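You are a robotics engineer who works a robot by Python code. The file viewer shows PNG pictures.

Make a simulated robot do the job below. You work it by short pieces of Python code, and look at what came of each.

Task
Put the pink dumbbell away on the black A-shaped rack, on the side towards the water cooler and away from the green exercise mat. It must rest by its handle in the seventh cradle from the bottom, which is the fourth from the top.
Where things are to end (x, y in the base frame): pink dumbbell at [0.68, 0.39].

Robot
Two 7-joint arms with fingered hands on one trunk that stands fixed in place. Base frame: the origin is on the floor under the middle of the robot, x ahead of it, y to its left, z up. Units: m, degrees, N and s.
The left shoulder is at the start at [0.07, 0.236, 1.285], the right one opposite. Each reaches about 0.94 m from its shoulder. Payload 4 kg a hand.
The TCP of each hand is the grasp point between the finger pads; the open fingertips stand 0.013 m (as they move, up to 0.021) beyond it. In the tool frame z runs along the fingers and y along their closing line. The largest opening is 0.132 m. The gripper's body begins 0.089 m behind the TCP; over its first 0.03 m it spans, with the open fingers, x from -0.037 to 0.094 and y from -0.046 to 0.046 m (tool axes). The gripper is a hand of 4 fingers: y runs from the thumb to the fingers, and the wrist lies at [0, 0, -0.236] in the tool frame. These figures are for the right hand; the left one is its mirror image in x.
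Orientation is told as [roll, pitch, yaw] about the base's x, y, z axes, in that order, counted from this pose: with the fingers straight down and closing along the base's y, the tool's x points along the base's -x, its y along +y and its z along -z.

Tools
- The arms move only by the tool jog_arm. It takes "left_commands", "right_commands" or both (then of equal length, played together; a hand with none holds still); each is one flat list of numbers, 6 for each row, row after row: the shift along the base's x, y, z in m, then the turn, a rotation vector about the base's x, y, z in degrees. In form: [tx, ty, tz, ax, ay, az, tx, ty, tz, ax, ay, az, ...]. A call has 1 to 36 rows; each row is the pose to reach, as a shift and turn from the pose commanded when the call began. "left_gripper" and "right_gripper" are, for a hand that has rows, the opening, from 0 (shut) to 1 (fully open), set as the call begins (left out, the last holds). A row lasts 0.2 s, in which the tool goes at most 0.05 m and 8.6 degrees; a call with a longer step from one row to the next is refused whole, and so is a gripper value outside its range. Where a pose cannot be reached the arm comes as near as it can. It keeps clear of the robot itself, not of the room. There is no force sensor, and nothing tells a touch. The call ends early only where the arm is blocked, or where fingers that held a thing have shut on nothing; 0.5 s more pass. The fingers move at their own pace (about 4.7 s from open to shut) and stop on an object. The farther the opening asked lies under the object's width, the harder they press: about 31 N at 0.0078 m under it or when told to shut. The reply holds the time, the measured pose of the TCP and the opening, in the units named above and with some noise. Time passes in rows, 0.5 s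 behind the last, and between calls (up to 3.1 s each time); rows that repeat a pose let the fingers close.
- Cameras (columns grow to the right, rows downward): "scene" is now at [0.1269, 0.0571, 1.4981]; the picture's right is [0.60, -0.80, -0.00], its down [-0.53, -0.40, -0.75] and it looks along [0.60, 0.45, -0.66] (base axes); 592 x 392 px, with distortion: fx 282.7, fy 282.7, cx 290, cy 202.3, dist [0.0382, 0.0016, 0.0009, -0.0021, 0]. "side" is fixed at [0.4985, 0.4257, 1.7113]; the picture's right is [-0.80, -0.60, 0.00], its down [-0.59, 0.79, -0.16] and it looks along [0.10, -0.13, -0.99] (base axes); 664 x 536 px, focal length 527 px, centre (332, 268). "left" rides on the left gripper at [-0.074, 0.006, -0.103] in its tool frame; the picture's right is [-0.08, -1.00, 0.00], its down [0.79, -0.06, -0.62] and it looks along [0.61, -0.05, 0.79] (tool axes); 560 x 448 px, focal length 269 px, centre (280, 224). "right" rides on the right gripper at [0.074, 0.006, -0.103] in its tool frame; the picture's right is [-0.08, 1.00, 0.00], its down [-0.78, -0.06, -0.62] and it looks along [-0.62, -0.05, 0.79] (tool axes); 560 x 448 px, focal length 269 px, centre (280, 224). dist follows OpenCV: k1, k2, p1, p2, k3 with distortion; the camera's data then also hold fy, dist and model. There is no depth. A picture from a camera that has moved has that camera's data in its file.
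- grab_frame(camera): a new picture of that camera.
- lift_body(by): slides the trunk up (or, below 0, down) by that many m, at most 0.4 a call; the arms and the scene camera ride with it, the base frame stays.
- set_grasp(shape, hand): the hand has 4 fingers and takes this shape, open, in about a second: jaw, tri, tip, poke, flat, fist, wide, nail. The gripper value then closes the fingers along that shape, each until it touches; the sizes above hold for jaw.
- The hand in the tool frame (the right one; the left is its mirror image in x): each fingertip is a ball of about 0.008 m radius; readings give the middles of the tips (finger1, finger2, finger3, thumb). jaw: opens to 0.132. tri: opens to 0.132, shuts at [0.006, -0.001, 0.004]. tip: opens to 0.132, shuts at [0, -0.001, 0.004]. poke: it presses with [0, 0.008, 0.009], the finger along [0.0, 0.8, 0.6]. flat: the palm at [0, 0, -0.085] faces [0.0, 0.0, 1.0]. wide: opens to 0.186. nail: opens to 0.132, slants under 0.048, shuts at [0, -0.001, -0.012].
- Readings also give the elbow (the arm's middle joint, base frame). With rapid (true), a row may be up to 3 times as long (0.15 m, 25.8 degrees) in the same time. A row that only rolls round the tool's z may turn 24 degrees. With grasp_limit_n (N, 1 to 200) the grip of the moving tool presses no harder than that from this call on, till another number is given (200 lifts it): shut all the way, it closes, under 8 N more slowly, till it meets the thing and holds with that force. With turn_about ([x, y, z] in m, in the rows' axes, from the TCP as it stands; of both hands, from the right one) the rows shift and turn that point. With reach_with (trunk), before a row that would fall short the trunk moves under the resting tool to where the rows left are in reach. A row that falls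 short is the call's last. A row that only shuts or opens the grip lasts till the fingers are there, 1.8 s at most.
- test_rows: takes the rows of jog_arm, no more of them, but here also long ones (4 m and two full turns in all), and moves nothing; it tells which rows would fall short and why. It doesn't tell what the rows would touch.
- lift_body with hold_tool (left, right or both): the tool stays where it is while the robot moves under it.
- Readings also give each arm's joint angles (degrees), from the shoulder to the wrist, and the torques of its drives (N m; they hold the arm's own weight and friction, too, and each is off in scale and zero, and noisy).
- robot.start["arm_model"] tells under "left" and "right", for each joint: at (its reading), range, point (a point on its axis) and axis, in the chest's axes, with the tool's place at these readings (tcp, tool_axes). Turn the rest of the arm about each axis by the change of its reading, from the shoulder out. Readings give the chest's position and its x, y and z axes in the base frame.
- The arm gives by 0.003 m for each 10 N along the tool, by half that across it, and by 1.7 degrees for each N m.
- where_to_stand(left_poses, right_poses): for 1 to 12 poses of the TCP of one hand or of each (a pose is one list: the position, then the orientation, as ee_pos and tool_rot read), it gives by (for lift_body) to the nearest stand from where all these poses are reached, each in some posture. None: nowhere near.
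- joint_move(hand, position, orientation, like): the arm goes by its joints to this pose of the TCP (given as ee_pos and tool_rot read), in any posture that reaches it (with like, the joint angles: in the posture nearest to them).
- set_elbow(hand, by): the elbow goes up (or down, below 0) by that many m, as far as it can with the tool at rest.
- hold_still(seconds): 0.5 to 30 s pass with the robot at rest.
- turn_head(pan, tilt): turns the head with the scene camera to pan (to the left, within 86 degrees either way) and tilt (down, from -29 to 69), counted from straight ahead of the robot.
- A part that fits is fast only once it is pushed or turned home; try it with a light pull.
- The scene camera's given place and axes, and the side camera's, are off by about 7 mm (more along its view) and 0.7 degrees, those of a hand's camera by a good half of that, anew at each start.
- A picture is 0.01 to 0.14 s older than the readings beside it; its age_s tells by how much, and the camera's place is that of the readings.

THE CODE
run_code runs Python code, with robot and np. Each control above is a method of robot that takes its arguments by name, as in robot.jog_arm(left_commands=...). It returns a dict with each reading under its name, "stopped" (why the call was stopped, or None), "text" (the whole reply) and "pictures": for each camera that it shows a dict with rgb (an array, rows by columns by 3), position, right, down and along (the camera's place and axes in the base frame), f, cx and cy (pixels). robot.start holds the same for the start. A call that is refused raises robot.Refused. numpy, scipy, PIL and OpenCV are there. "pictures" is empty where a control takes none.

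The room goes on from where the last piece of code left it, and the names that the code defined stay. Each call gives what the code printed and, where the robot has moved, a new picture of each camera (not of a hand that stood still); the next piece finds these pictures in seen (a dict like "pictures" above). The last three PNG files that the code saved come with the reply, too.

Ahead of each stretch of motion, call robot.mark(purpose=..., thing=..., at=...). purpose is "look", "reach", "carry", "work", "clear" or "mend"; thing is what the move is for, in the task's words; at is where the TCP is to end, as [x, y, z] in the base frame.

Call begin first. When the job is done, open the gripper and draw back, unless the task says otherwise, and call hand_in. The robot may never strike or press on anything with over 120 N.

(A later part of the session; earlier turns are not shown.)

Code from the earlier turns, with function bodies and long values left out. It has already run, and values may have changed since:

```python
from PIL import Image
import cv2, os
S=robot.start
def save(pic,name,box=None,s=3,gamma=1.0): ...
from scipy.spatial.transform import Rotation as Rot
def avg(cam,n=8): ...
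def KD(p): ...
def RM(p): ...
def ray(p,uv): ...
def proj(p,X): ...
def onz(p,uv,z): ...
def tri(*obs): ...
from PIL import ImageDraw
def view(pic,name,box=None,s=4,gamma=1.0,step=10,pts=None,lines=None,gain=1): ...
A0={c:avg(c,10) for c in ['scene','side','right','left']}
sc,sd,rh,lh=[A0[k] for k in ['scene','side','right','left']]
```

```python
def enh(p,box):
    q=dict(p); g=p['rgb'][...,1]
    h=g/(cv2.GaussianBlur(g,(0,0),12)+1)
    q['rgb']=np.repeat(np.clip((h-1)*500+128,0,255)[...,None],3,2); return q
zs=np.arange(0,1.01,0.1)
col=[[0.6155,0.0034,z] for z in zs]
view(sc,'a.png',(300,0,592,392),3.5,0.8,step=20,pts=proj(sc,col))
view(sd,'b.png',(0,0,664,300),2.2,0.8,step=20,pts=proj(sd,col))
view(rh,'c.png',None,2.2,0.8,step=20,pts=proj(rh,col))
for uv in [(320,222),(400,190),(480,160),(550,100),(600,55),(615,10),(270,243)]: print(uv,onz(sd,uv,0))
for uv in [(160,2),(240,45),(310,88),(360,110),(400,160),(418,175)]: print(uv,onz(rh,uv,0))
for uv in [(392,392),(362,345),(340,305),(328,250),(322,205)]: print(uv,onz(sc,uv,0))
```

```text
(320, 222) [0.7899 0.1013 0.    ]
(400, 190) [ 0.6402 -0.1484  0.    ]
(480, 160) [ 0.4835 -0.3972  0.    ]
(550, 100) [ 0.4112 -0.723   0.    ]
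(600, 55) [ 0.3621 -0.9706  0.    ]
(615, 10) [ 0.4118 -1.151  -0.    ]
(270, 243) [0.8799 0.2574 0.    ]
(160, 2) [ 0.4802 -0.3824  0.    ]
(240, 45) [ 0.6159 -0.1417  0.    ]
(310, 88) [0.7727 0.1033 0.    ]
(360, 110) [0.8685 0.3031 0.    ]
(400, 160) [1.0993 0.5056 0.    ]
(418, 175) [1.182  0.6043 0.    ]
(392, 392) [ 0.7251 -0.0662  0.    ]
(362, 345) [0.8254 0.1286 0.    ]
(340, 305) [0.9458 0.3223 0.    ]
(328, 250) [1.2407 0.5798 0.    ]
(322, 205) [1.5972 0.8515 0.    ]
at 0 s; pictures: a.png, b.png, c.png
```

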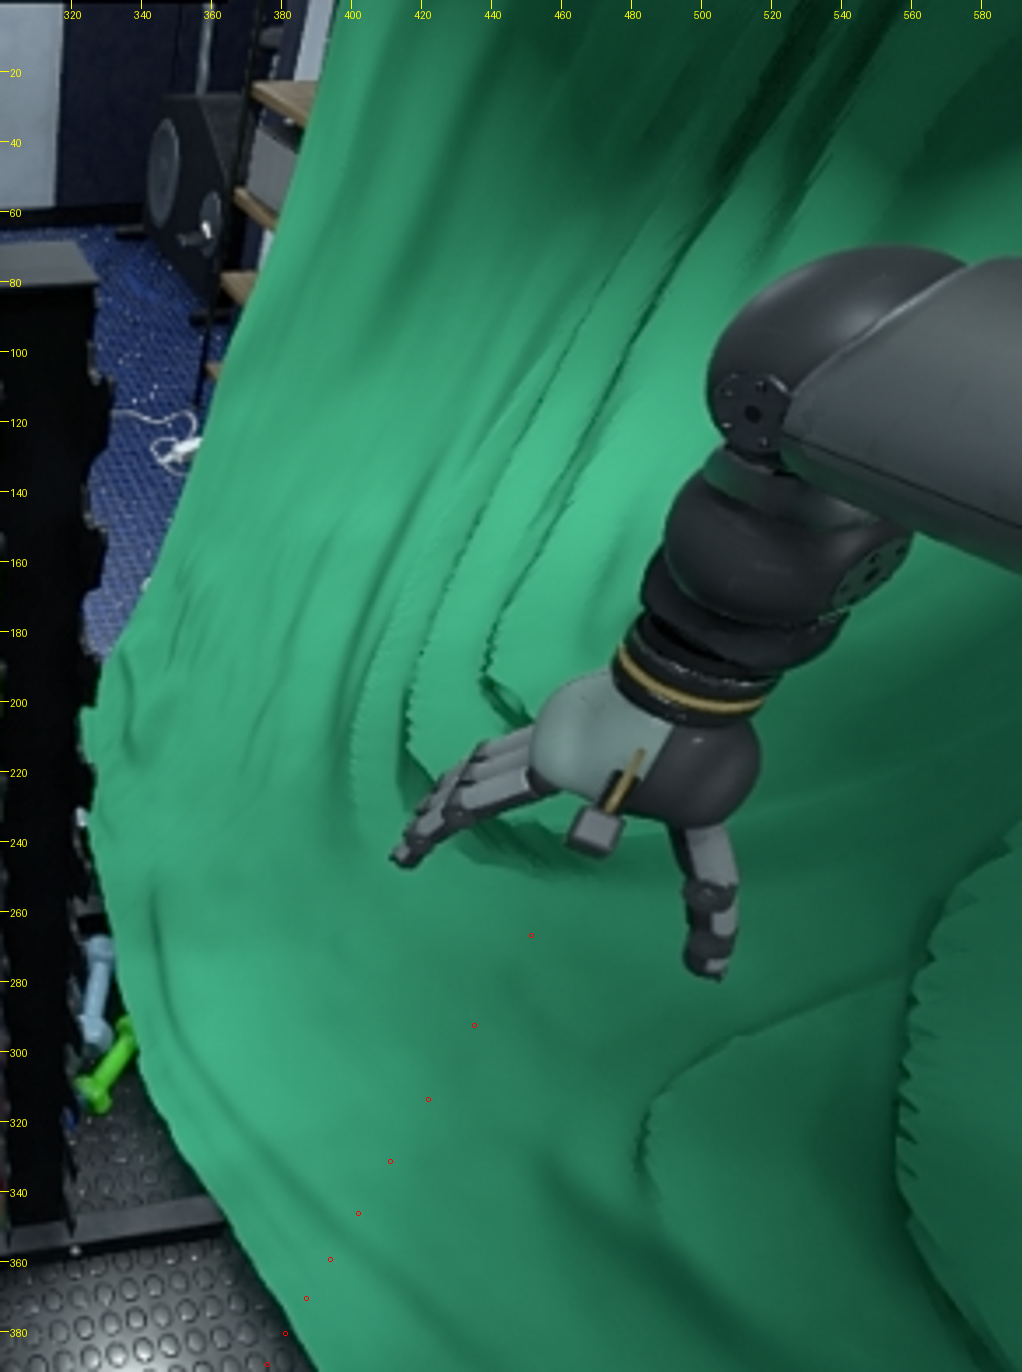

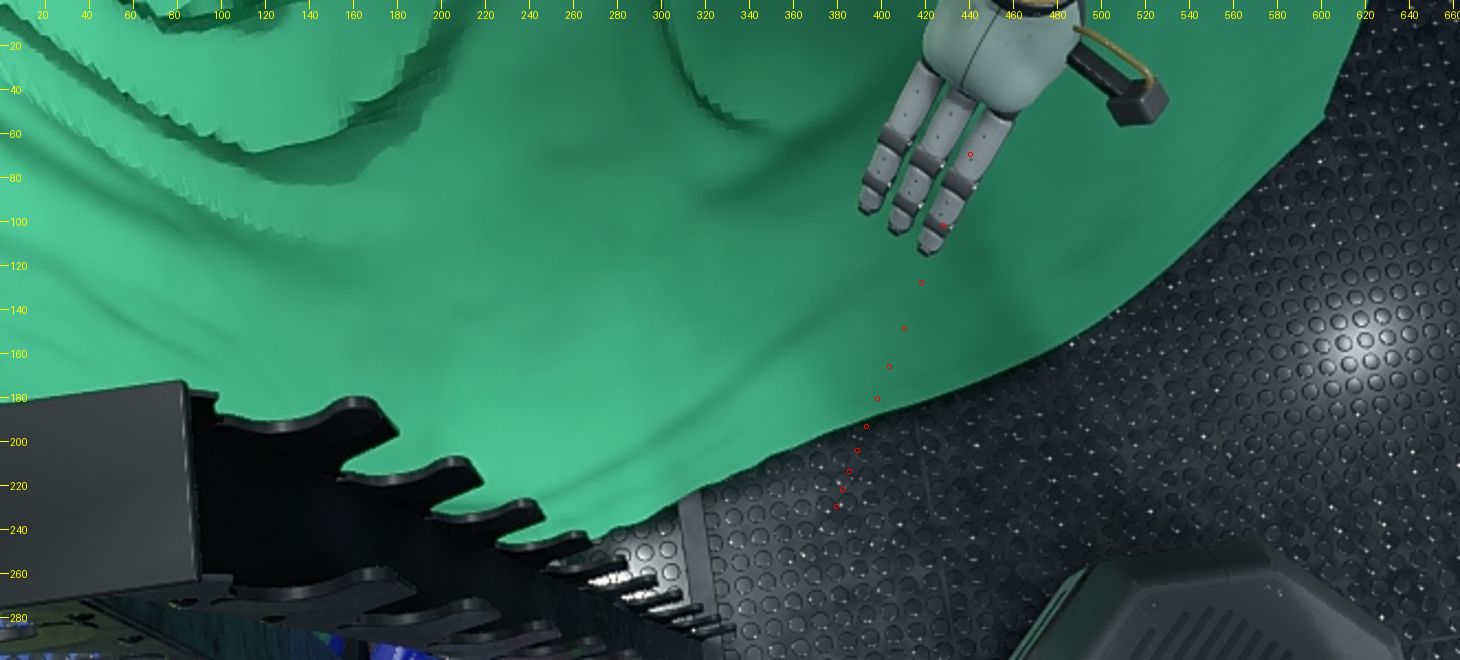

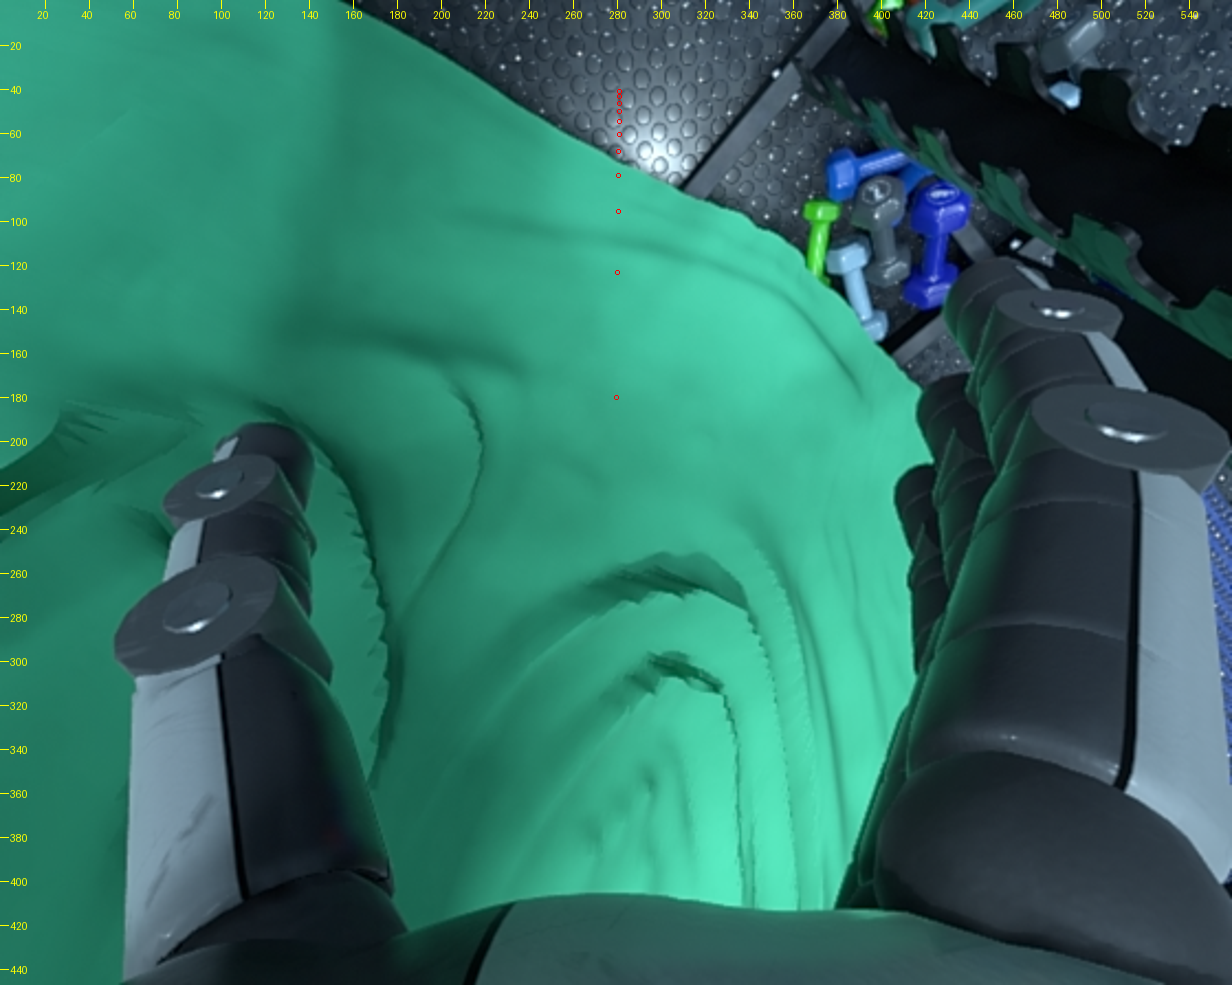

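```python
from scipy.optimize import least_squares
tipR=[(161,182.5),(205.7,209),(237,228.3),(260.7,242.5),(279.5,253),(294,262),(305.5,268.6)]
tipL=[(168.5,260.5),(213,274),(244.5,283.5),(267.5,290.7),(285.3,296.3),(299.5,300.7),(311,304.5),(320.7,307.4)]
obs=[('side','R',i,u) for i,u in enumerate(tipR)]+[('side','L',i,u) for i,u in enumerate(tipL)]
obs+=[('scene','R',0,(330.7,109)),('scene','R',1,(329,151)),('scene','R',2,(327.5,187.5)),('scene','L',0,(299,109.5)),('scene','L',1,(299.5,153)),('scene','L',2,(300,190))]
def rackpt(x,s,i):
    n=np.array([np.cos(x[3]),np.sin(x[3]),0]); l=np.array([-n[1],n[0],0])
    return x[:3]+(i-3)*(-n*x[4]-np.array([0,0,x[5]]))+l*x[6]/2*(1 if s=='L' else -1)
r=least_squares(lambda x:np.concatenate([proj(A0[c],rackpt(x,s,i))[0]-u for c,s,i,u in obs]),[.672,.378,.862,.8,.018,.113,.081])
xr=r.x; print(xr,np.degrees(xr[3]),np.abs(r.fun).max())
pts=[rackpt(xr,s,i) for s in 'RL' for i in range(10)]
view(rh,'a.png',(340,0,560,180),6,0.5,pts=proj(rh,pts))
def rect(p,x,off,name,a=(-0.08,0.12),b=(-0.15,0.15),res=0.00025,gamma=.5,i=3):
    n=np.array([np.cos(x[3]),np.sin(x[3]),0]); l=np.array([-n[1],n[0],0])
    o=(rackpt(x,'R',i)+rackpt(x,'L',i))/2+l*off
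    aa,bb=np.meshgrid(np.arange(a[0],a[1],res),np.arange(b[1],b[0],-res))
    X=o+aa.reshape(-1,1)*n+bb.reshape(-1,1)*np.array([0,0,1])
    uv=proj(p,X).reshape(aa.shape+(2,)).astype(np.float32)
    im=cv2.remap(p['rgb'].astype(np.float32),uv[...,0],uv[...,1],cv2.INTER_CUBIC)
    I=Image.fromarray((255*np.clip(im/255,0,1)**gamma).astype(np.uint8)); d=ImageDraw.Draw(I)
    for A in np.arange(np.ceil(a[0]*100),a[1]*100):
        for B in np.arange(np.ceil(b[0]*100),b[1]*100):
            u=(A/100-a[0])/res; v=(b[1]-B/100)/res; d.ellipse([u-1,v-1,u+1,v+1],fill='red' if A*B else 'yellow')
        d.text((u-4,2),str(int(A)),fill='yellow')
    for B in np.arange(np.ceil(b[0]*100),b[1]*100): d.text((2,(b[1]-B/100)/res-5),str(int(B)),fill='yellow')
    I.save(name)
rect(sd,xr,-xr[6]/2,'b.png',i=1)
rect(rh,xr,xr[6]/2,'c.png',i=4)
```

```text
[0.6706 0.3789 0.8667 0.794  0.0193 0.1108 0.081 ] 45.49031475584484 1.2438593998698337
at 0 s; pictures: a.png, b.png, c.png
```

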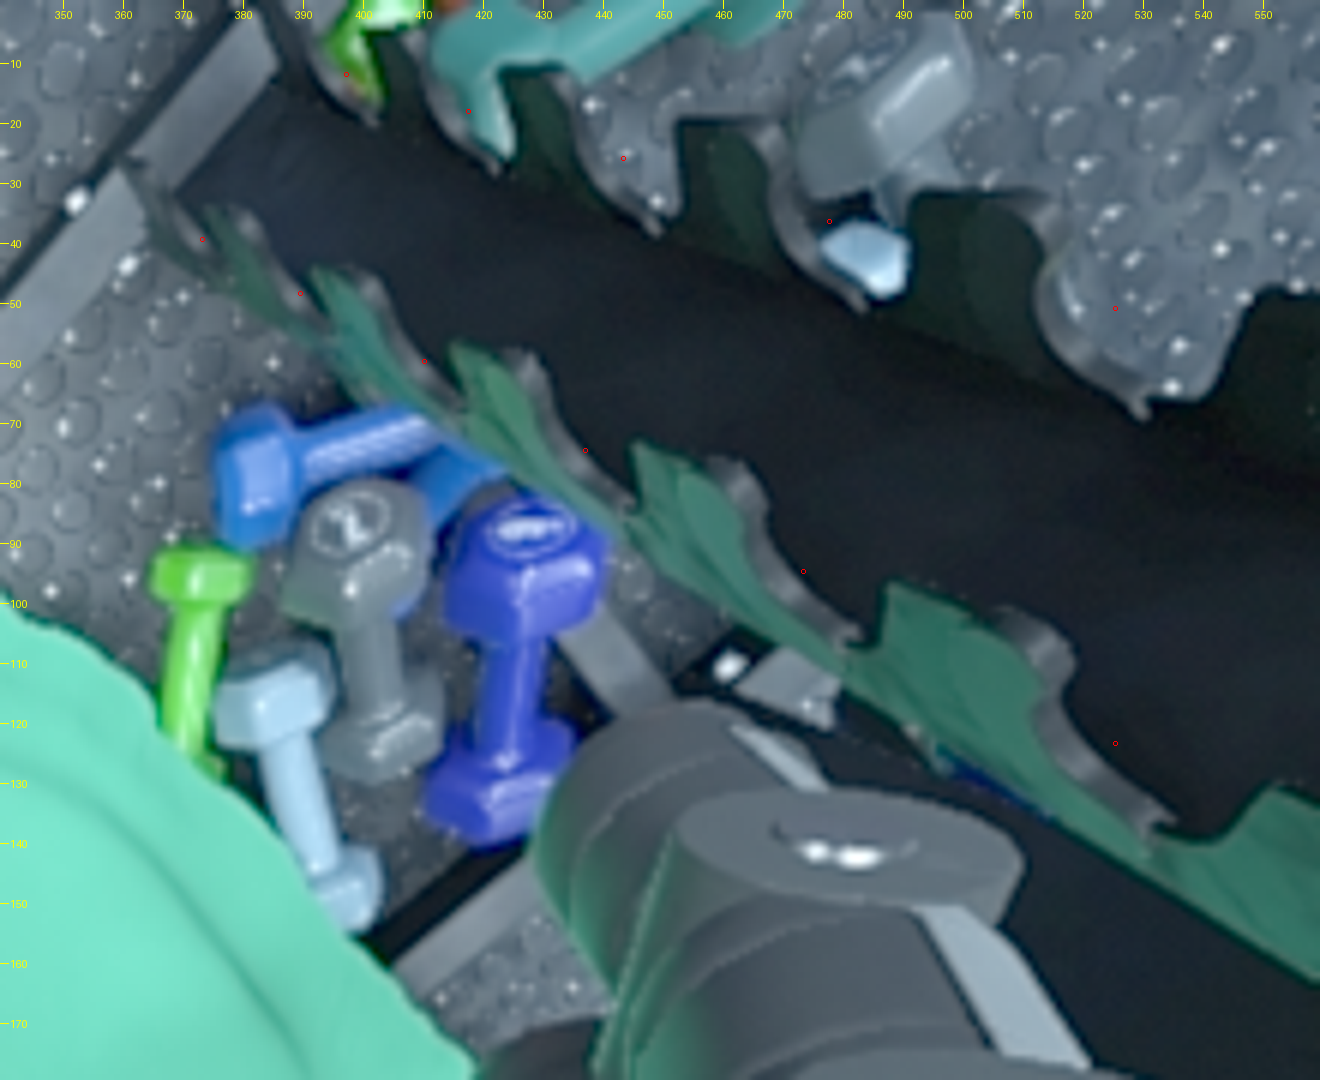

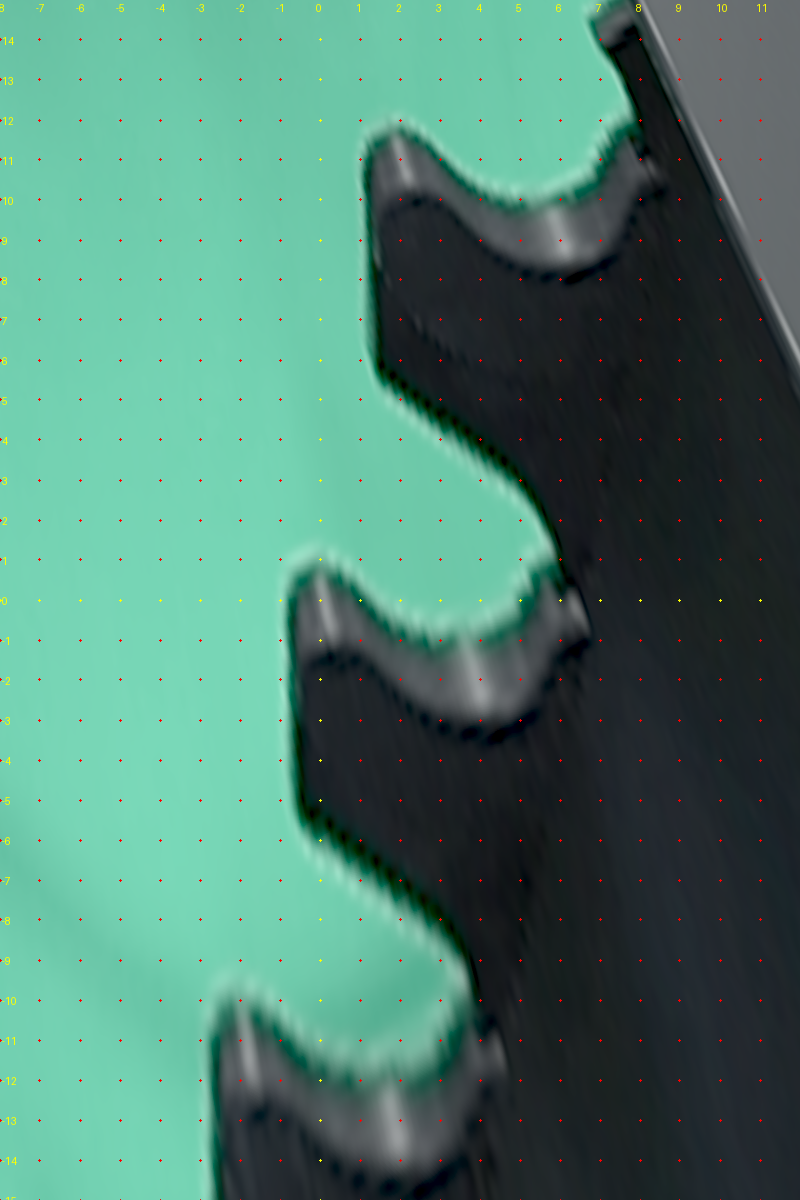

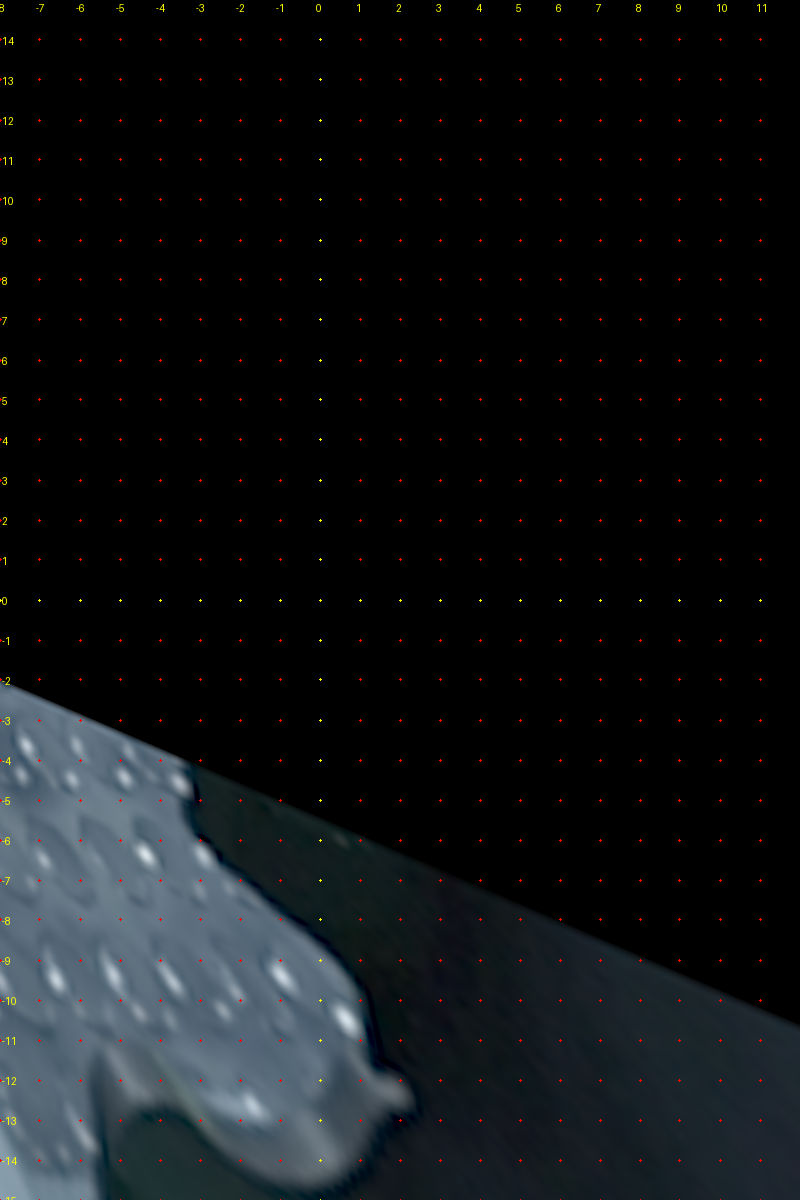

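```python
R0=np.diag([-1.,1,-1])
def Rt(rpy): return Rot.from_euler('xyz',rpy,degrees=True).as_matrix()@R0
def rpy(R): return Rot.from_matrix(R@R0.T).as_euler('xyz',degrees=True)
def tips(r,h): return np.array(r[h+'_ee_pos'])+np.array(r[h+'_fingertips'])@Rt(r[h+'_tool_rot']).T
T=np.vstack([tips(S,'right'),tips(S,'left'),rh['position'],lh['position']])
print(proj(sd,T),proj(sc,T))
view(sd,'a1.png',(380,20,540,125),6,0.7,pts=proj(sd,T))
view(sd,'a2.png',(300,350,460,505),6,0.6,pts=proj(sd,T))
view(sc,'b1.png',(400,215,520,290),8,0.7,pts=proj(sc,T))
view(sc,'b2.png',(170,165,290,270),8,0.6,pts=proj(sc,T))
def cat(names,out,vert=True):
    ims=[Image.open(n) for n in names]
    W=(max if vert else sum)(i.width for i in ims);H=(sum if vert else max)(i.height for i in ims)
    O=Image.new('RGB',(W,H));o=0
    for i in ims:
        O.paste(i,(0,o) if vert else (o,0)); o+=i.height if vert else i.width
    for n in names: os.remove(n)
    O.save(out)
cat(['a1.png','a2.png'],'a.png');cat(['b1.png','b2.png'],'b.png')
view(lh,'c1.png',(230,0,350,75),8,0.6)
view(sd,'c2.png',(290,305,400,405),8,0.6)
cat(['c1.png','c2.png'],'c.png')
```

```text
[[427.7222 108.145 ]
 [414.1227  99.2827]
 [400.8498  89.2426]
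 [474.5832  20.0893]
 [369.8755 462.6454]
 [384.9282 474.5528]
 [399.0098 485.8568]
 [451.5715 378.322 ]
 [511.6892  47.3845]
 [375.2045 401.3125]] [[415.4693 248.4955]
 [418.8111 241.8391]
 [422.919  235.6134]
 [499.5051 278.2113]
 [203.0569 225.427 ]
 [194.8576 231.1236]
 [186.8058 236.7992]
 [241.1722 262.382 ]
 [466.2884 245.4349]
 [233.0289 189.7269]]
at 0 s; pictures: a.png, b.png, c.png
```

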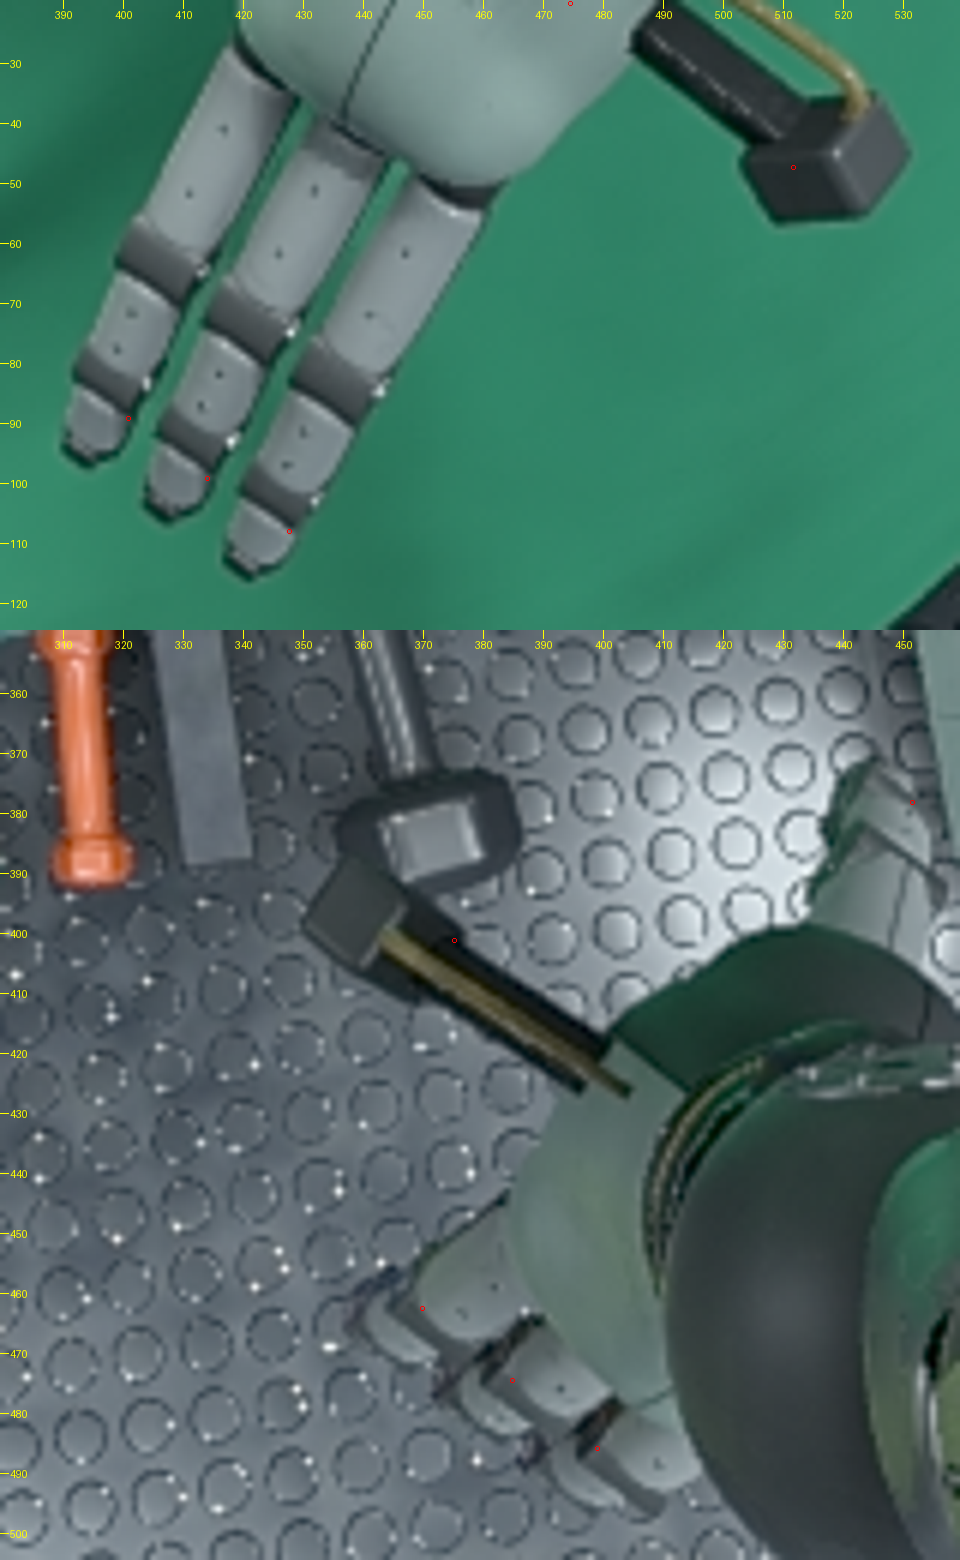

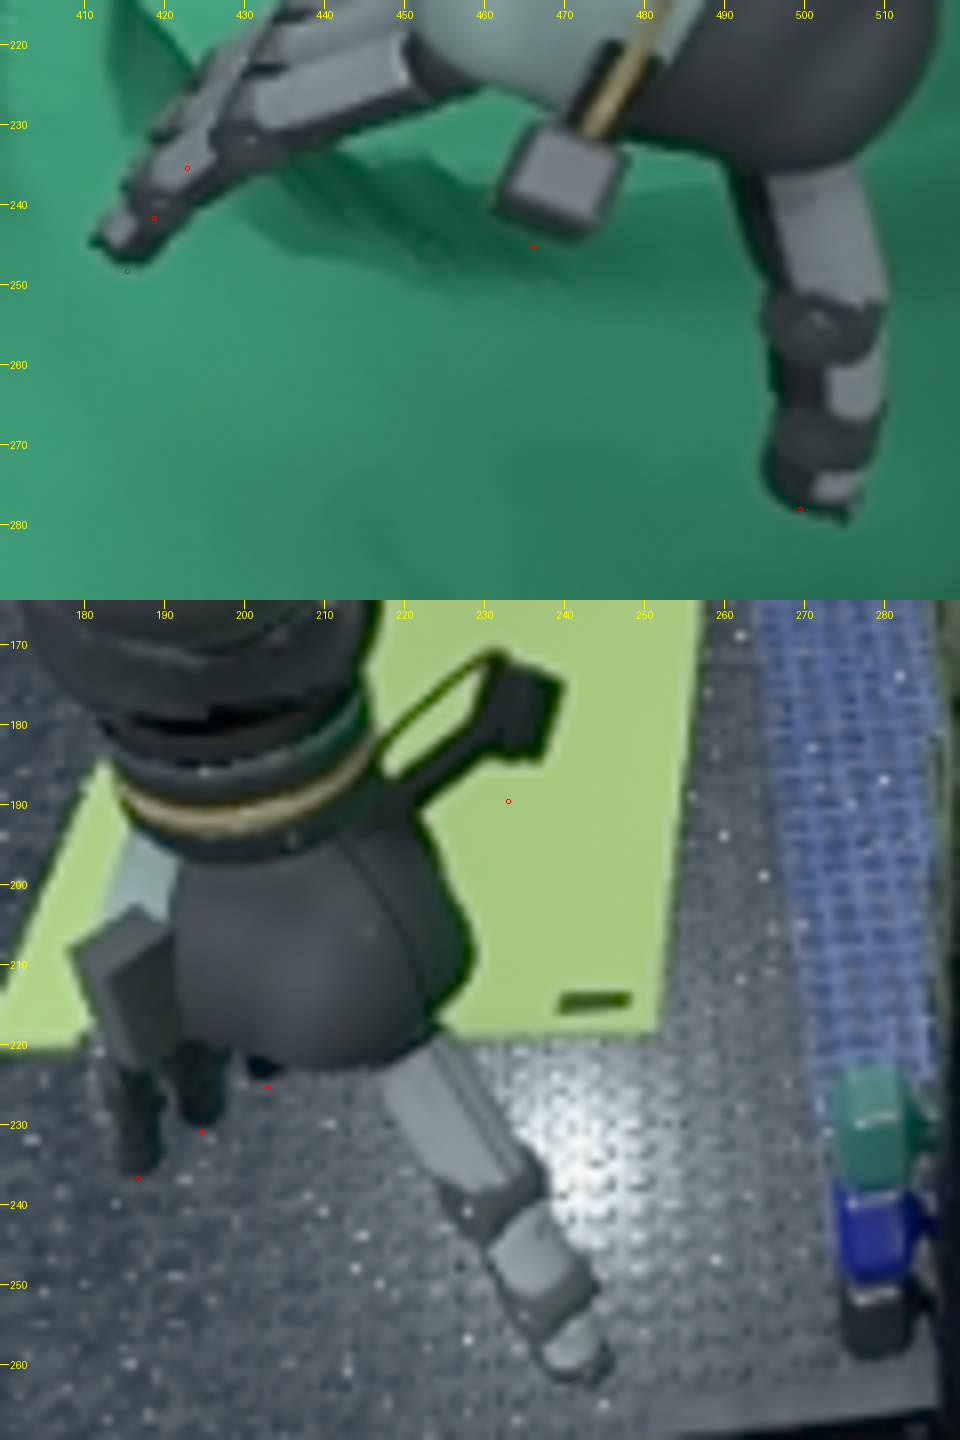

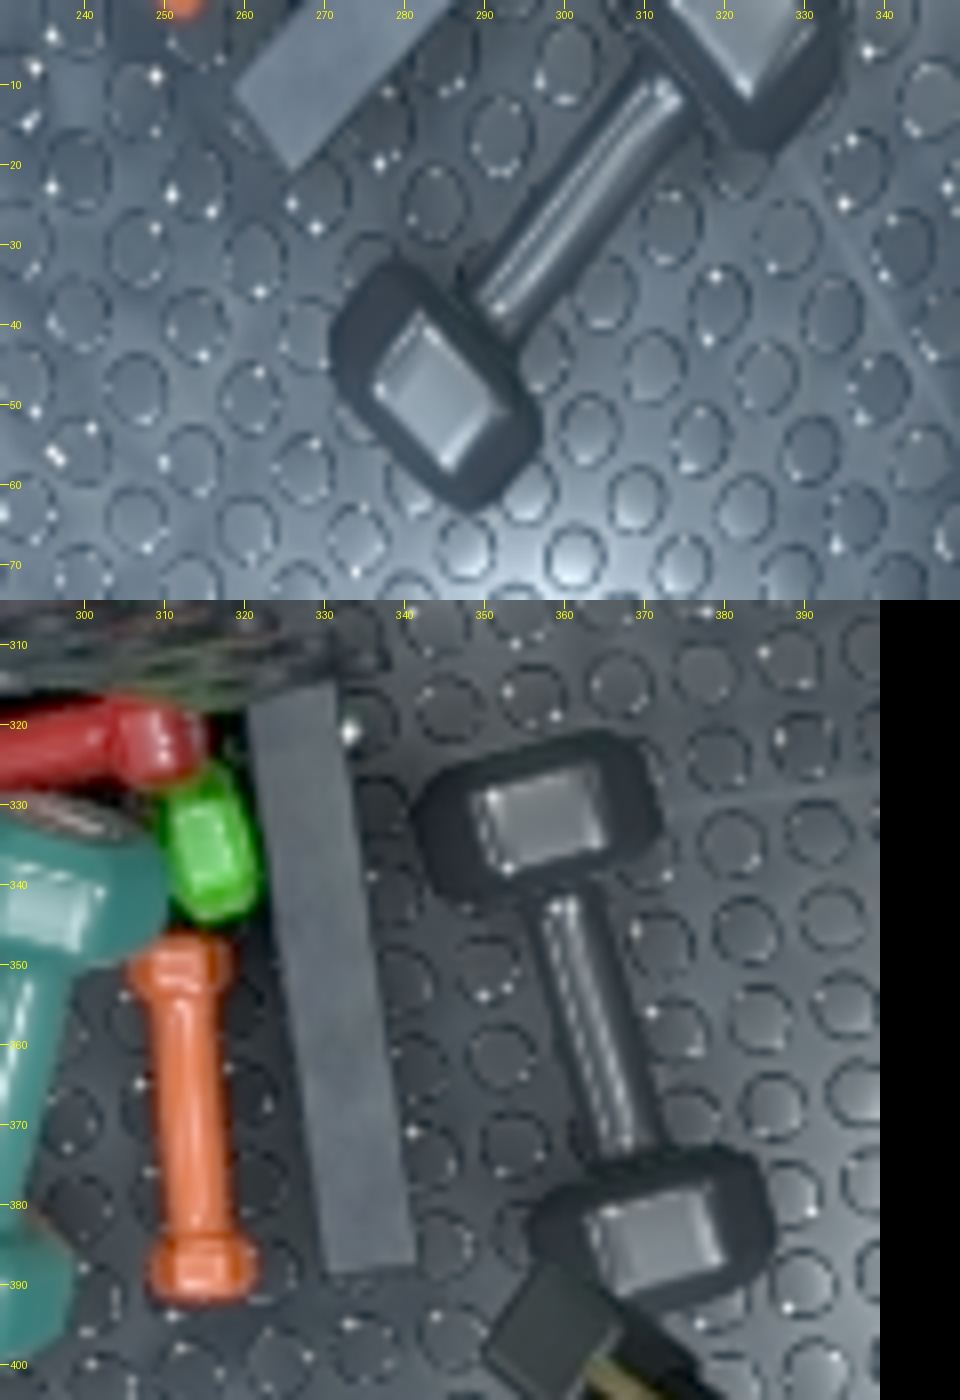

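```python
CAMS=['scene','side','right','left']
PIC={('0',c):A0[c] for c in CAMS}
def corr(p,d):
    q=dict(p); M=RM(p); q['position']=p['position']+M.T@d[:3]
    M2=(M.T@Rot.from_rotvec(d[3:]).as_matrix()).T
    q['right'],q['down'],q['along']=M2; return q
Tr,Tl=tips(S,'right'),tips(S,'left')
k=lambda c,t='0':(t,c)
known=[(k('side'),Tr[0],(422.8,108.8),1),(k('side'),Tr[1],(409,99.5),1),(k('side'),Tr[2],(395.6,90.3),1),
 (k('side'),Tl[0],(364,462.5),2),(k('side'),Tl[3],(445,378),2),
 (k('scene'),Tr[0],(415.8,243.8),.8),(k('scene'),Tr[3],(499.8,273.8),.8),(k('scene'),Tl[1],(194.6,226.8),.8),(k('scene'),Tl[2],(186.7,233),.8),(k('scene'),Tl[3],(241,258.4),.8)]
free={'footA':[(k('left'),(258.7,11)),(k('side'),(330.3,388.7)),(k('scene'),(253,356.7))],
 'footB':[(k('left'),(266,20.8)),(k('side'),(341.5,387.4)),(k('scene'),(253,366))],
 'blk1':[(k('left'),(284,48.5)),(k('side'),(371,384.7))],
 'blk2':[(k('side'),(357,332)),(k('scene'),(289.3,374.7))],
 'boltR':[(k('right'),(352.3,33)),(k('scene'),(321,357))],
 'boltL':[(k('side'),(333.3,321)),(k('scene'),(297.7,360.3))],
 'green':[(k('right'),(373,95.5)),(k('scene'),(326.3,312.3))],
 'or1':[(k('side'),(314.8,387.7)),(k('scene'),(254.5,349.3))],
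 'or2':[(k('side'),(312,350.5)),(k('scene'),(278.7,347))],
 'hn':[(k('scene'),(235,311.5)),(k('side'),(254.7,429.7))],
 'hf':[(k('scene'),(218.7,296)),(k('side'),(224,465.6))],
 'topR':[(k('scene'),(327.7,80.5)),(k('side'),(83.5,172.5))],
 'topL':[(k('scene'),(294.5,82)),(k('side'),(90,263.5))],
 'mat':[(k('scene'),(251.7,218.5)),(k('side'),(22.3,426.7))],
}
zknown={'hn':(0.032,.003),'hf':(0.032,.003),'mat':(0.006,.004)}
robs=[(k(c),s,i,u,.6 if c=='side' else 1) for c,s,i,u in obs]
robs+=[(k('right'),'R',i,u,1.2) for i,u in [(4,(514.5,107)),(5,(463.5,79)),(6,(428,61)),(7,(401.5,47.3)),(8,(381.7,37))]]
robs+=[(k('right'),'L',i,u,1.2) for i,u in [(5,(513.5,35)),(6,(467.5,22)),(7,(433.5,12))]]
def bundle(x0=None):
    names=list(free)
    if x0 is None: x0=np.concatenate([np.zeros(24),xr]+[tri(*[(PIC[a],u) for a,u in free[n]])[0] for n in names])
    def f(x):
        D=dict(zip(CAMS,x[:24].reshape(4,6))); C={a:corr(p,D[a[1]]) for a,p in PIC.items()}; r=[]
        for c in CAMS:
            s=1 if c in('scene','side') else .55
            r.append(D[c]/(s*np.array([.004,.004,.007,.008,.008,.008])))
        for a,X,u,s in known: r.append((proj(C[a],X)[0]-u)/s)
        for a,s_,i,u,s in robs: r.append((proj(C[a],rackpt(x[24:31],s_,i))[0]-u)/s)
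        for j,n in enumerate(names):
            X=x[31+3*j:34+3*j]
            for a,u in free[n]: r.append((proj(C[a],X)[0]-u)/.6)
            if n in zknown: r.append([(X[2]-zknown[n][0])/zknown[n][1]])
        return np.concatenate(r)
    r=least_squares(f,x0,x_scale=.01); x=r.x
    sig=np.sqrt(np.diag(np.linalg.inv(r.jac.T@r.jac)))
    print('rms',np.sqrt(np.mean(r.fun**2)),np.abs(r.fun).max()); print(x[:24].reshape(4,6)); print('rack',x[24:31],np.degrees(x[27]),sig[24:31])
    return dict(zip(CAMS,x[:24].reshape(4,6))),x[24:31],{n:x[31+3*j:34+3*j] for j,n in enumerate(names)}
D,xr2,FP=bundle()
print(FP)
C0={c:corr(A0[c],D[c]) for c in CAMS}
rect(C0['side'],xr2,-xr2[6]/2,'b1.png',i=1,b=(-.1,.13))
rect(C0['right'],xr2,xr2[6]/2,'b2.png',i=5,b=(-.1,.13))
cat(['b1.png','b2.png'],'b.png',False)
```

```text
rms 0.44099029884501245 1.918061366975572
[[ 0.0022  0.0028  0.0018 -0.0105 -0.0029  0.0018]
 [-0.0003  0.0001 -0.0005 -0.0002  0.011  -0.003 ]
 [ 0.0013  0.0042  0.0041 -0.0081  0.0015  0.0084]
 [ 0.0001  0.0009  0.0019 -0.0047  0.0005  0.0003]]
rack [0.6657 0.373  0.8514 0.7923 0.0208 0.1128 0.082 ] 45.39260394866354 [0.0012 0.001  0.0024 0.0058 0.0004 0.0007 0.0006]
{'footA': array([0.4241, 0.5023, 0.0605]), 'footB': array([0.3998, 0.4796, 0.0449]), 'blk1': array([0.3432, 0.4188, 0.1729]), 'blk2': array([0.4618, 0.3165, 0.087 ]), 'boltR': array([0.6266, 0.2517, 0.0243]), 'boltL': array([0.5416, 0.33  , 0.0429]), 'green': array([0.8303, 0.3472, 0.0243]), 'or1': array([0.4632, 0.5314, 0.017 ]), 'or2': array([0.5405, 0.444 , 0.019 ]), 'hn': array([0.536 , 0.7408, 0.032 ]), 'hf': array([0.5457, 0.8791, 0.032 ]), 'topR': array([0.7805, 0.4278, 1.237 ]), 'topL': array([0.7188, 0.4893, 1.2376]), 'mat': array([1.1202, 1.1685, 0.0059])}
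at 0 s; pictures: b.png
```

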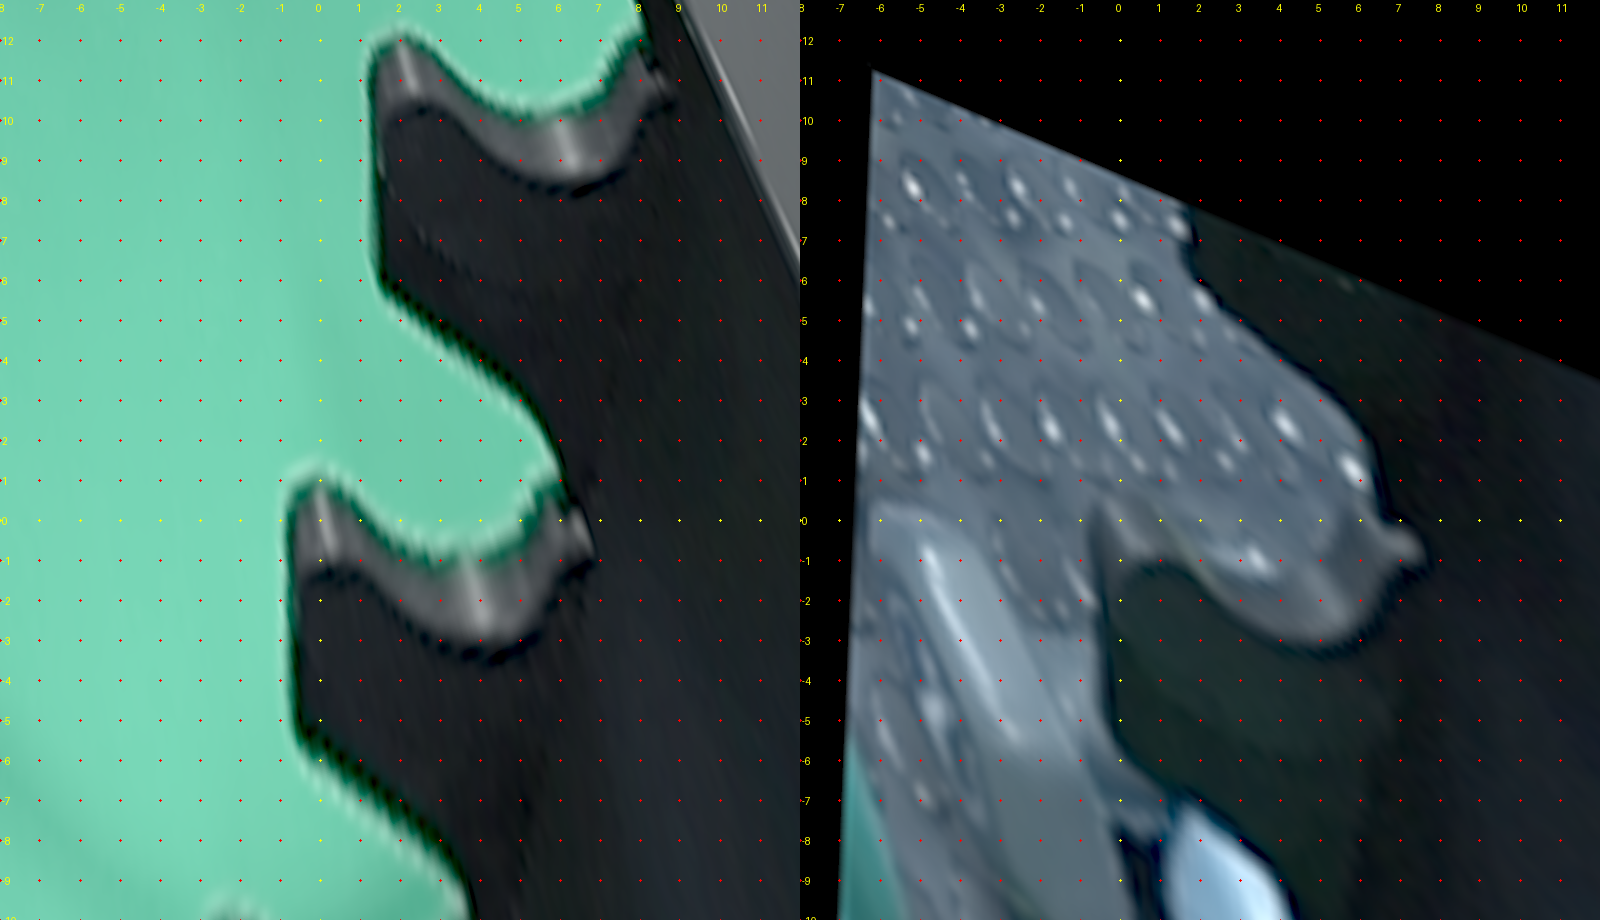

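```python
AM=S['arm_model']['left']; q0=np.array(AM['at']); RNG=np.array(AM['range']); AX=np.array(AM['axis']); PT=np.array(AM['point'])
AX=AX/np.linalg.norm(AX,axis=1)[:,None]
CH=np.array(S['chest position']); CA=np.array(S['chest axes']).T
def fk(q,dz=0,full=False):
    R=np.eye(3);t=np.zeros(3);J=[]
    for i in range(7):
        J.append(R@PT[i]+t)
        Ri=cv2.Rodrigues(AX[i]*np.radians(q[i]-q0[i]))[0]
        t=t+R@(PT[i]-Ri@PT[i]);R=R@Ri
    o=CH+[0,0,dz]
    p=o+CA@(R@np.array(AM['tcp'])+t); Rr=CA@R@np.array(AM['tool_axes']).T
    return (p,Rr,o+np.array(J)@CA.T) if full else (p,Rr)
def ik(p,R,dz,qs,w=1e-5):
    def f(q):
        a,B=fk(q,dz); return np.concatenate([a-p,.3*Rot.from_matrix(B@R.T).as_rotvec(),w*(q-qs)])
    r=least_squares(f,np.clip(qs,RNG[:,0]+2.1,RNG[:,1]-2.1),bounds=(RNG[:,0]+2,RNG[:,1]-2),x_scale=30,max_nfev=80)
    return r.x,np.linalg.norm(r.fun[:6])
cD=(FP['hn']+FP['hf'])/2; aD=FP['hf']-FP['hn']; aD[2]=0; aD/=np.linalg.norm(aD); print(cD,aD)
Z=np.array([0,0,1.])
def graspR(th,ph,sg,a=None):
    a=aD if a is None else a
    b=np.cross(a,Z); th,ph=np.radians([th,ph])
    z=(b*np.sin(th)-Z*np.cos(th))*np.cos(ph)+a*np.sin(ph); y=sg*(b*np.cos(th)+Z*np.sin(th))
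    return np.array([np.cross(y,z),y,z]).T
for sg in (1,-1):
  for th in (0,10,20,30,40,50):
    qs=np.array([45,45,0,20,0,0,-60*sg]); out=[]
    for ph in (35,30,25,20,15,10,5,0):
        q,e=ik(cD,graspR(th,ph,sg),-.764,qs); qs=q; out.append(round(e*1000))
        if e<.002: ql=q
    print(sg,th,out,ql.round())
```

```text
[0.5409 0.81   0.032 ] [0.0697 0.9976 0.    ]
1 0 [0, 0, 8, 17, 27, 38, 49, 61] [ 52.  40.  -1.  10.   1. -51. -34.]
1 10 [0, 0, 0, 0, 10, 21, 33, 45] [ 49.  41.  27.  15.   4. -53. -53.]
1 20 [0, 0, 0, 0, 0, 7, 20, 33] [ 41.  41.  43.  23.  -7. -55. -53.]
1 30 [0, 0, 0, 0, 0, 0, 11, 24] [ 43.  45.  57.  13. -13. -51. -59.]
1 40 [0, 0, 0, 0, 0, 0, 8, 21] [ 38.  47.  66.  12. -24. -45. -56.]
1 50 [0, 0, 0, 0, 0, 0, 10, 23] [ 37.  46.  90.   9. -19. -47. -77.]
-1 0 [0, 0, 8, 17, 27, 38, 49, 61] [ 52.  40.  -1.  10.   1. -51. 146.]
-1 10 [0, 0, 0, 0, 10, 21, 33, 45] [ 52.  41.  28.  11.   8. -51. 122.]
-1 20 [0, 0, 0, 0, 0, 7, 20, 33] [ 49.  39.  56.  19.  17. -51.  97.]
-1 30 [0, 0, 0, 0, 0, 0, 11, 24] [ 46.  41.  68.  18.   5. -54.  99.]
-1 40 [0, 0, 0, 0, 0, 0, 7, 21] [ 41.  39.  80.  24.  -9. -55. 103.]
-1 50 [0, 0, 0, 0, 0, 0, 9, 23] [ 38.  44.  91.  14. -18. -49. 102.]
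at 0 s; pictures: none, as the robot has not moved
```

```python
TH,PH=24,15
RG=graspR(TH,PH,1); print(RG,rpy(RG))
def rackaxes(x):
    n=np.array([np.cos(x[3]),np.sin(x[3]),0]); return n,np.array([-n[1],n[0],0])
def placeR(ps,ph,x):
    n,l=rackaxes(x); ps,ph=np.radians([ps,ph])
    z=(n*np.cos(ps)-Z*np.sin(ps))*np.cos(ph)+l*np.sin(ph); y=n*np.sin(ps)+Z*np.cos(ps)
    return np.array([np.cross(y,z),y,z]).T
n,l=rackaxes(xr2); pC=xr2[:3]+n*.035-Z*.006
for dz in (-.364,-.2,0):
    for ps in (0,10,20,30):
        q,e=ik(pC,placeR(ps,PH,xr2),dz,np.array([20,40,-20,80,0,0,0.]))
        print(dz,ps,q.round(),round(e,4),fk(q,dz,True)[2][3])
print(robot.where_to_stand(left_poses=[list(cD)+list(rpy(RG))])['text'])
print(robot.where_to_stand(left_poses=[list(pC)+list(rpy(placeR(15,PH,xr2)))])['text'])
cmdP=np.array(S['left_ee_pos']); cmdR=Rt(S['left_tool_rot'])
def torows(poses):
    return [float(v) for p,R in poses for v in np.concatenate([p-cmdP,Rot.from_matrix(R@cmdR.T).as_rotvec(degrees=True)])]
def line(p1,R1,p0=None,Ra=None,v=.04,w=7,ease=True):
    p0=cmdP if p0 is None else p0; Ra=cmdR if Ra is None else Ra
    rv=Rot.from_matrix(R1@Ra.T).as_rotvec()
    N=max(1,int(np.ceil((1.25 if ease else 1)*max(np.linalg.norm(p1-p0)/v,np.degrees(np.linalg.norm(rv))/w))))
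    t=np.arange(1,N+1)/N
    s=.5*t+.5*(3*t*t-2*t**3) if ease else t
    return [(p0+(p1-p0)*a,Rot.from_rotvec(rv*a).as_matrix()@Ra) for a in s]
app=np.cross(aD,Z)*np.sin(np.radians(TH))-Z*np.cos(np.radians(TH))
pre=cD-app*.085
path=line(pre+Z*.764,RG,w=8); print(len(path),pre)
print(robot.test_rows(left_commands=torows(path+line(cD+Z*.764,RG,pre+Z*.764,RG,v=.02)))['text'])
```

```text
[[-0.0377  0.9113  0.41  ]
 [ 0.9709 -0.0637  0.2308]
 [ 0.2364  0.4067 -0.8824]] [ 24.7466  13.6767 -87.7763]
-0.364 0 [ 40. -13.  -6.  90.  74.  -7. -41.] 0.0 [0.3099 0.1575 0.68  ]
-0.364 10 [ 46. -15.  -3.  89.  80. -13. -50.] 0.0 [0.3312 0.1433 0.709 ]
-0.364 20 [  68.   42.  -61.   97.    0. -113.   76.] 0.0059 [0.3322 0.448  0.8329]
-0.364 30 [  63.   37.  -47.   94.    0. -113.   65.] 0.0173 [0.3379 0.4286 0.8087]
-0.2 0 [ 28. -11.  -5.  76.  69.   1. -18.] 0.0 [0.2595 0.1659 0.8003]
-0.2 10 [ 31. -12.  -4.  80.  73.  -9. -26.] 0.0 [0.2729 0.1606 0.8111]
-0.2 20 [ 36. -14.  -2.  80.  78. -17. -36.] 0.0 [0.2938 0.1539 0.8301]
-0.2 30 [ 43. -17.   5.  79.  82. -21. -46.] 0.0 [0.3188 0.14   0.8599]
0 0 [ 37. -19.  35.  37.  45.  43.  -6.] 0.0 [0.2919 0.1429 1.0322]
0 10 [ 33. -13.   8.  41.  63.  12.   4.] 0.0 [0.2818 0.1603 1.0181]
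0 20 [ 32. -10.  -0.  50.  67.  -8.  -1.] 0.0 [0.2755 0.1731 1.0099]
0 30 [ 33.  -9.  -2.  54.  69. -22.  -8.] 0.0 [0.2831 0.182  1.0139]
by: None
by: -0.2
15 [0.5064 0.8124 0.1097]
left hand would fall short: row 7, 8, 9, 10, 11, 12, 13, 14, 15, 16, 17, 18, 19, 20, 21 (row 7: joint 2, 7 at its end (1 is at the shoulder); short by 0.023 m and 6.0 degrees; another posture of the arm reaches the last pose; with reach_with the robot looks for a place from which the rows are in reach)
left fingertips at the last pose, as now bent (base frame): [[0.61, 0.783, 0.818], [0.609, 0.806, 0.823], [0.609, 0.828, 0.829], [0.472, 0.815, 0.763]]
at 0 s; pictures: scene, side
```

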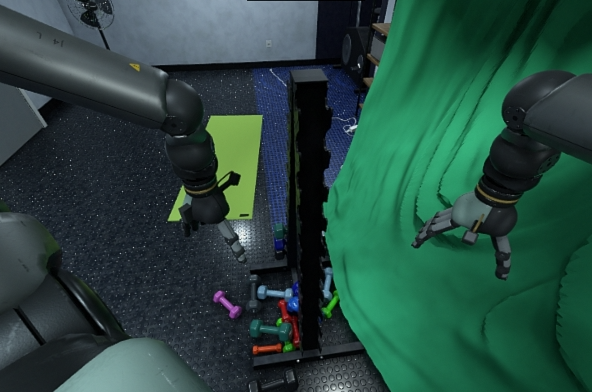

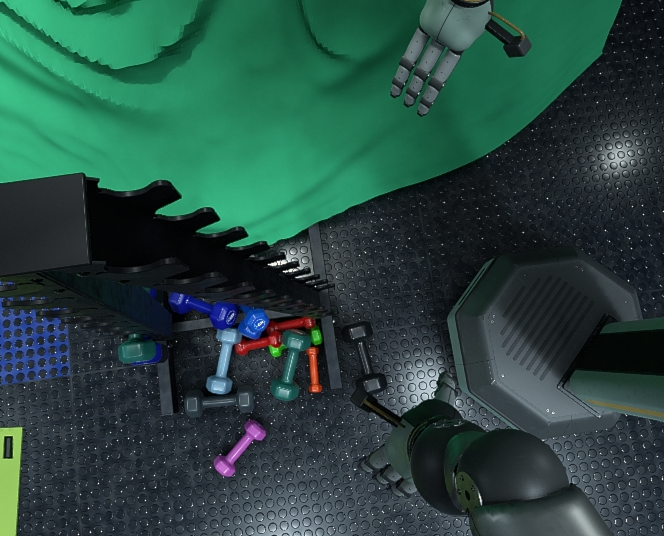

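```python
for th,ph in [(24,15),(30,15),(25,18),(25,21),(30,25)]:
    print(th,ph,robot.where_to_stand(left_poses=[list(cD)+list(rpy(graspR(th,ph,1)))])['text'],robot.where_to_stand(left_poses=[list(cD+Z*.764)+list(rpy(graspR(th,ph,1)))])['text'])
def sched(p1,R1,N,a,b):
    rv=Rot.from_matrix(R1@cmdR.T).as_rotvec(); t=np.arange(1,N+1)/N
    return [(cmdP+(p1-cmdP)*(1-(1-u)**a),Rot.from_rotvec(rv*u**b).as_matrix()@cmdR) for u in t]
for a,b in [(1,2),(2,2),(2,3),(3,4)]:
    path=sched(pre+Z*.764,RG,22,a,b)
    print(a,b,robot.test_rows(left_commands=torows(path+line(cD+Z*.764,RG,pre+Z*.764,RG,v=.02)))['text'])
```

```text
24 15 by: None by: -0.2
30 15 by: None by: -0.3
25 18 by: None by: -0.2
25 21 by: None by: -0.3
30 25 by: None by: -0.3
1 2 left hand would fall short: row 17, 18, 19, 20, 21, 22, 23, 24, 25, 26, 27, 28 (row 17: joint 2, 7 at its end (1 is at the shoulder); short by 0.017 m and 7.0 degrees; another posture of the arm reaches the last pose; with reach_with the robot looks for a place from which the rows are in reach)
left fingertips at the last pose, as now bent (base frame): [[0.61, 0.783, 0.818], [0.609, 0.806, 0.823], [0.609, 0.828, 0.829], [0.472, 0.815, 0.763]]
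2 2 left hand would fall short: row 15, 16, 17, 18, 19, 20, 21, 22, 23, 24, 25, 26, 27, 28 (row 15: joint 1, 7 at its end (1 is at the shoulder); short by 0.011 m and 5.0 degrees; another posture of the arm reaches the last pose; with reach_with the robot looks for a place from which the rows are in reach)
left fingertips at the last pose, as now bent (base frame): [[0.61, 0.783, 0.818], [0.609, 0.806, 0.823], [0.609, 0.828, 0.829], [0.472, 0.815, 0.763]]
2 3 left hand would fall short: row 14, 15, 16, 17, 18, 19, 20, 21, 22, 23, 24, 25, 26, 27, 28 (row 14: joint 1, 7 at its end (1 is at the shoulder); short by 0.008 m and 2.0 degrees; another posture of the arm reaches the last pose; with reach_with the robot looks for a place from which the rows are in reach)
left fingertips at the last pose, as now bent (base frame): [[0.61, 0.783, 0.818], [0.609, 0.806, 0.823], [0.609, 0.828, 0.829], [0.472, 0.815, 0.763]]
3 4 left hand would fall short: row 10, 11, 12, 13, 14, 15, 16, 17, 18, 19, 20, 21, 22, 23, 24, 25, 26, 27, 28 (row 10: joint 1 at its end (1 is at the shoulder); short by 0.018 m and 1.0 degrees; another posture of the arm reaches the last pose; with reach_with the robot looks for a place from which the rows are in reach)
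left fingertips at the last pose, as now bent (base frame): [[0.61, 0.783, 0.818], [0.609, 0.806, 0.823], [0.609, 0.828, 0.829], [0.472, 0.815, 0.763]]
at 0 s; pictures: scene, side
```

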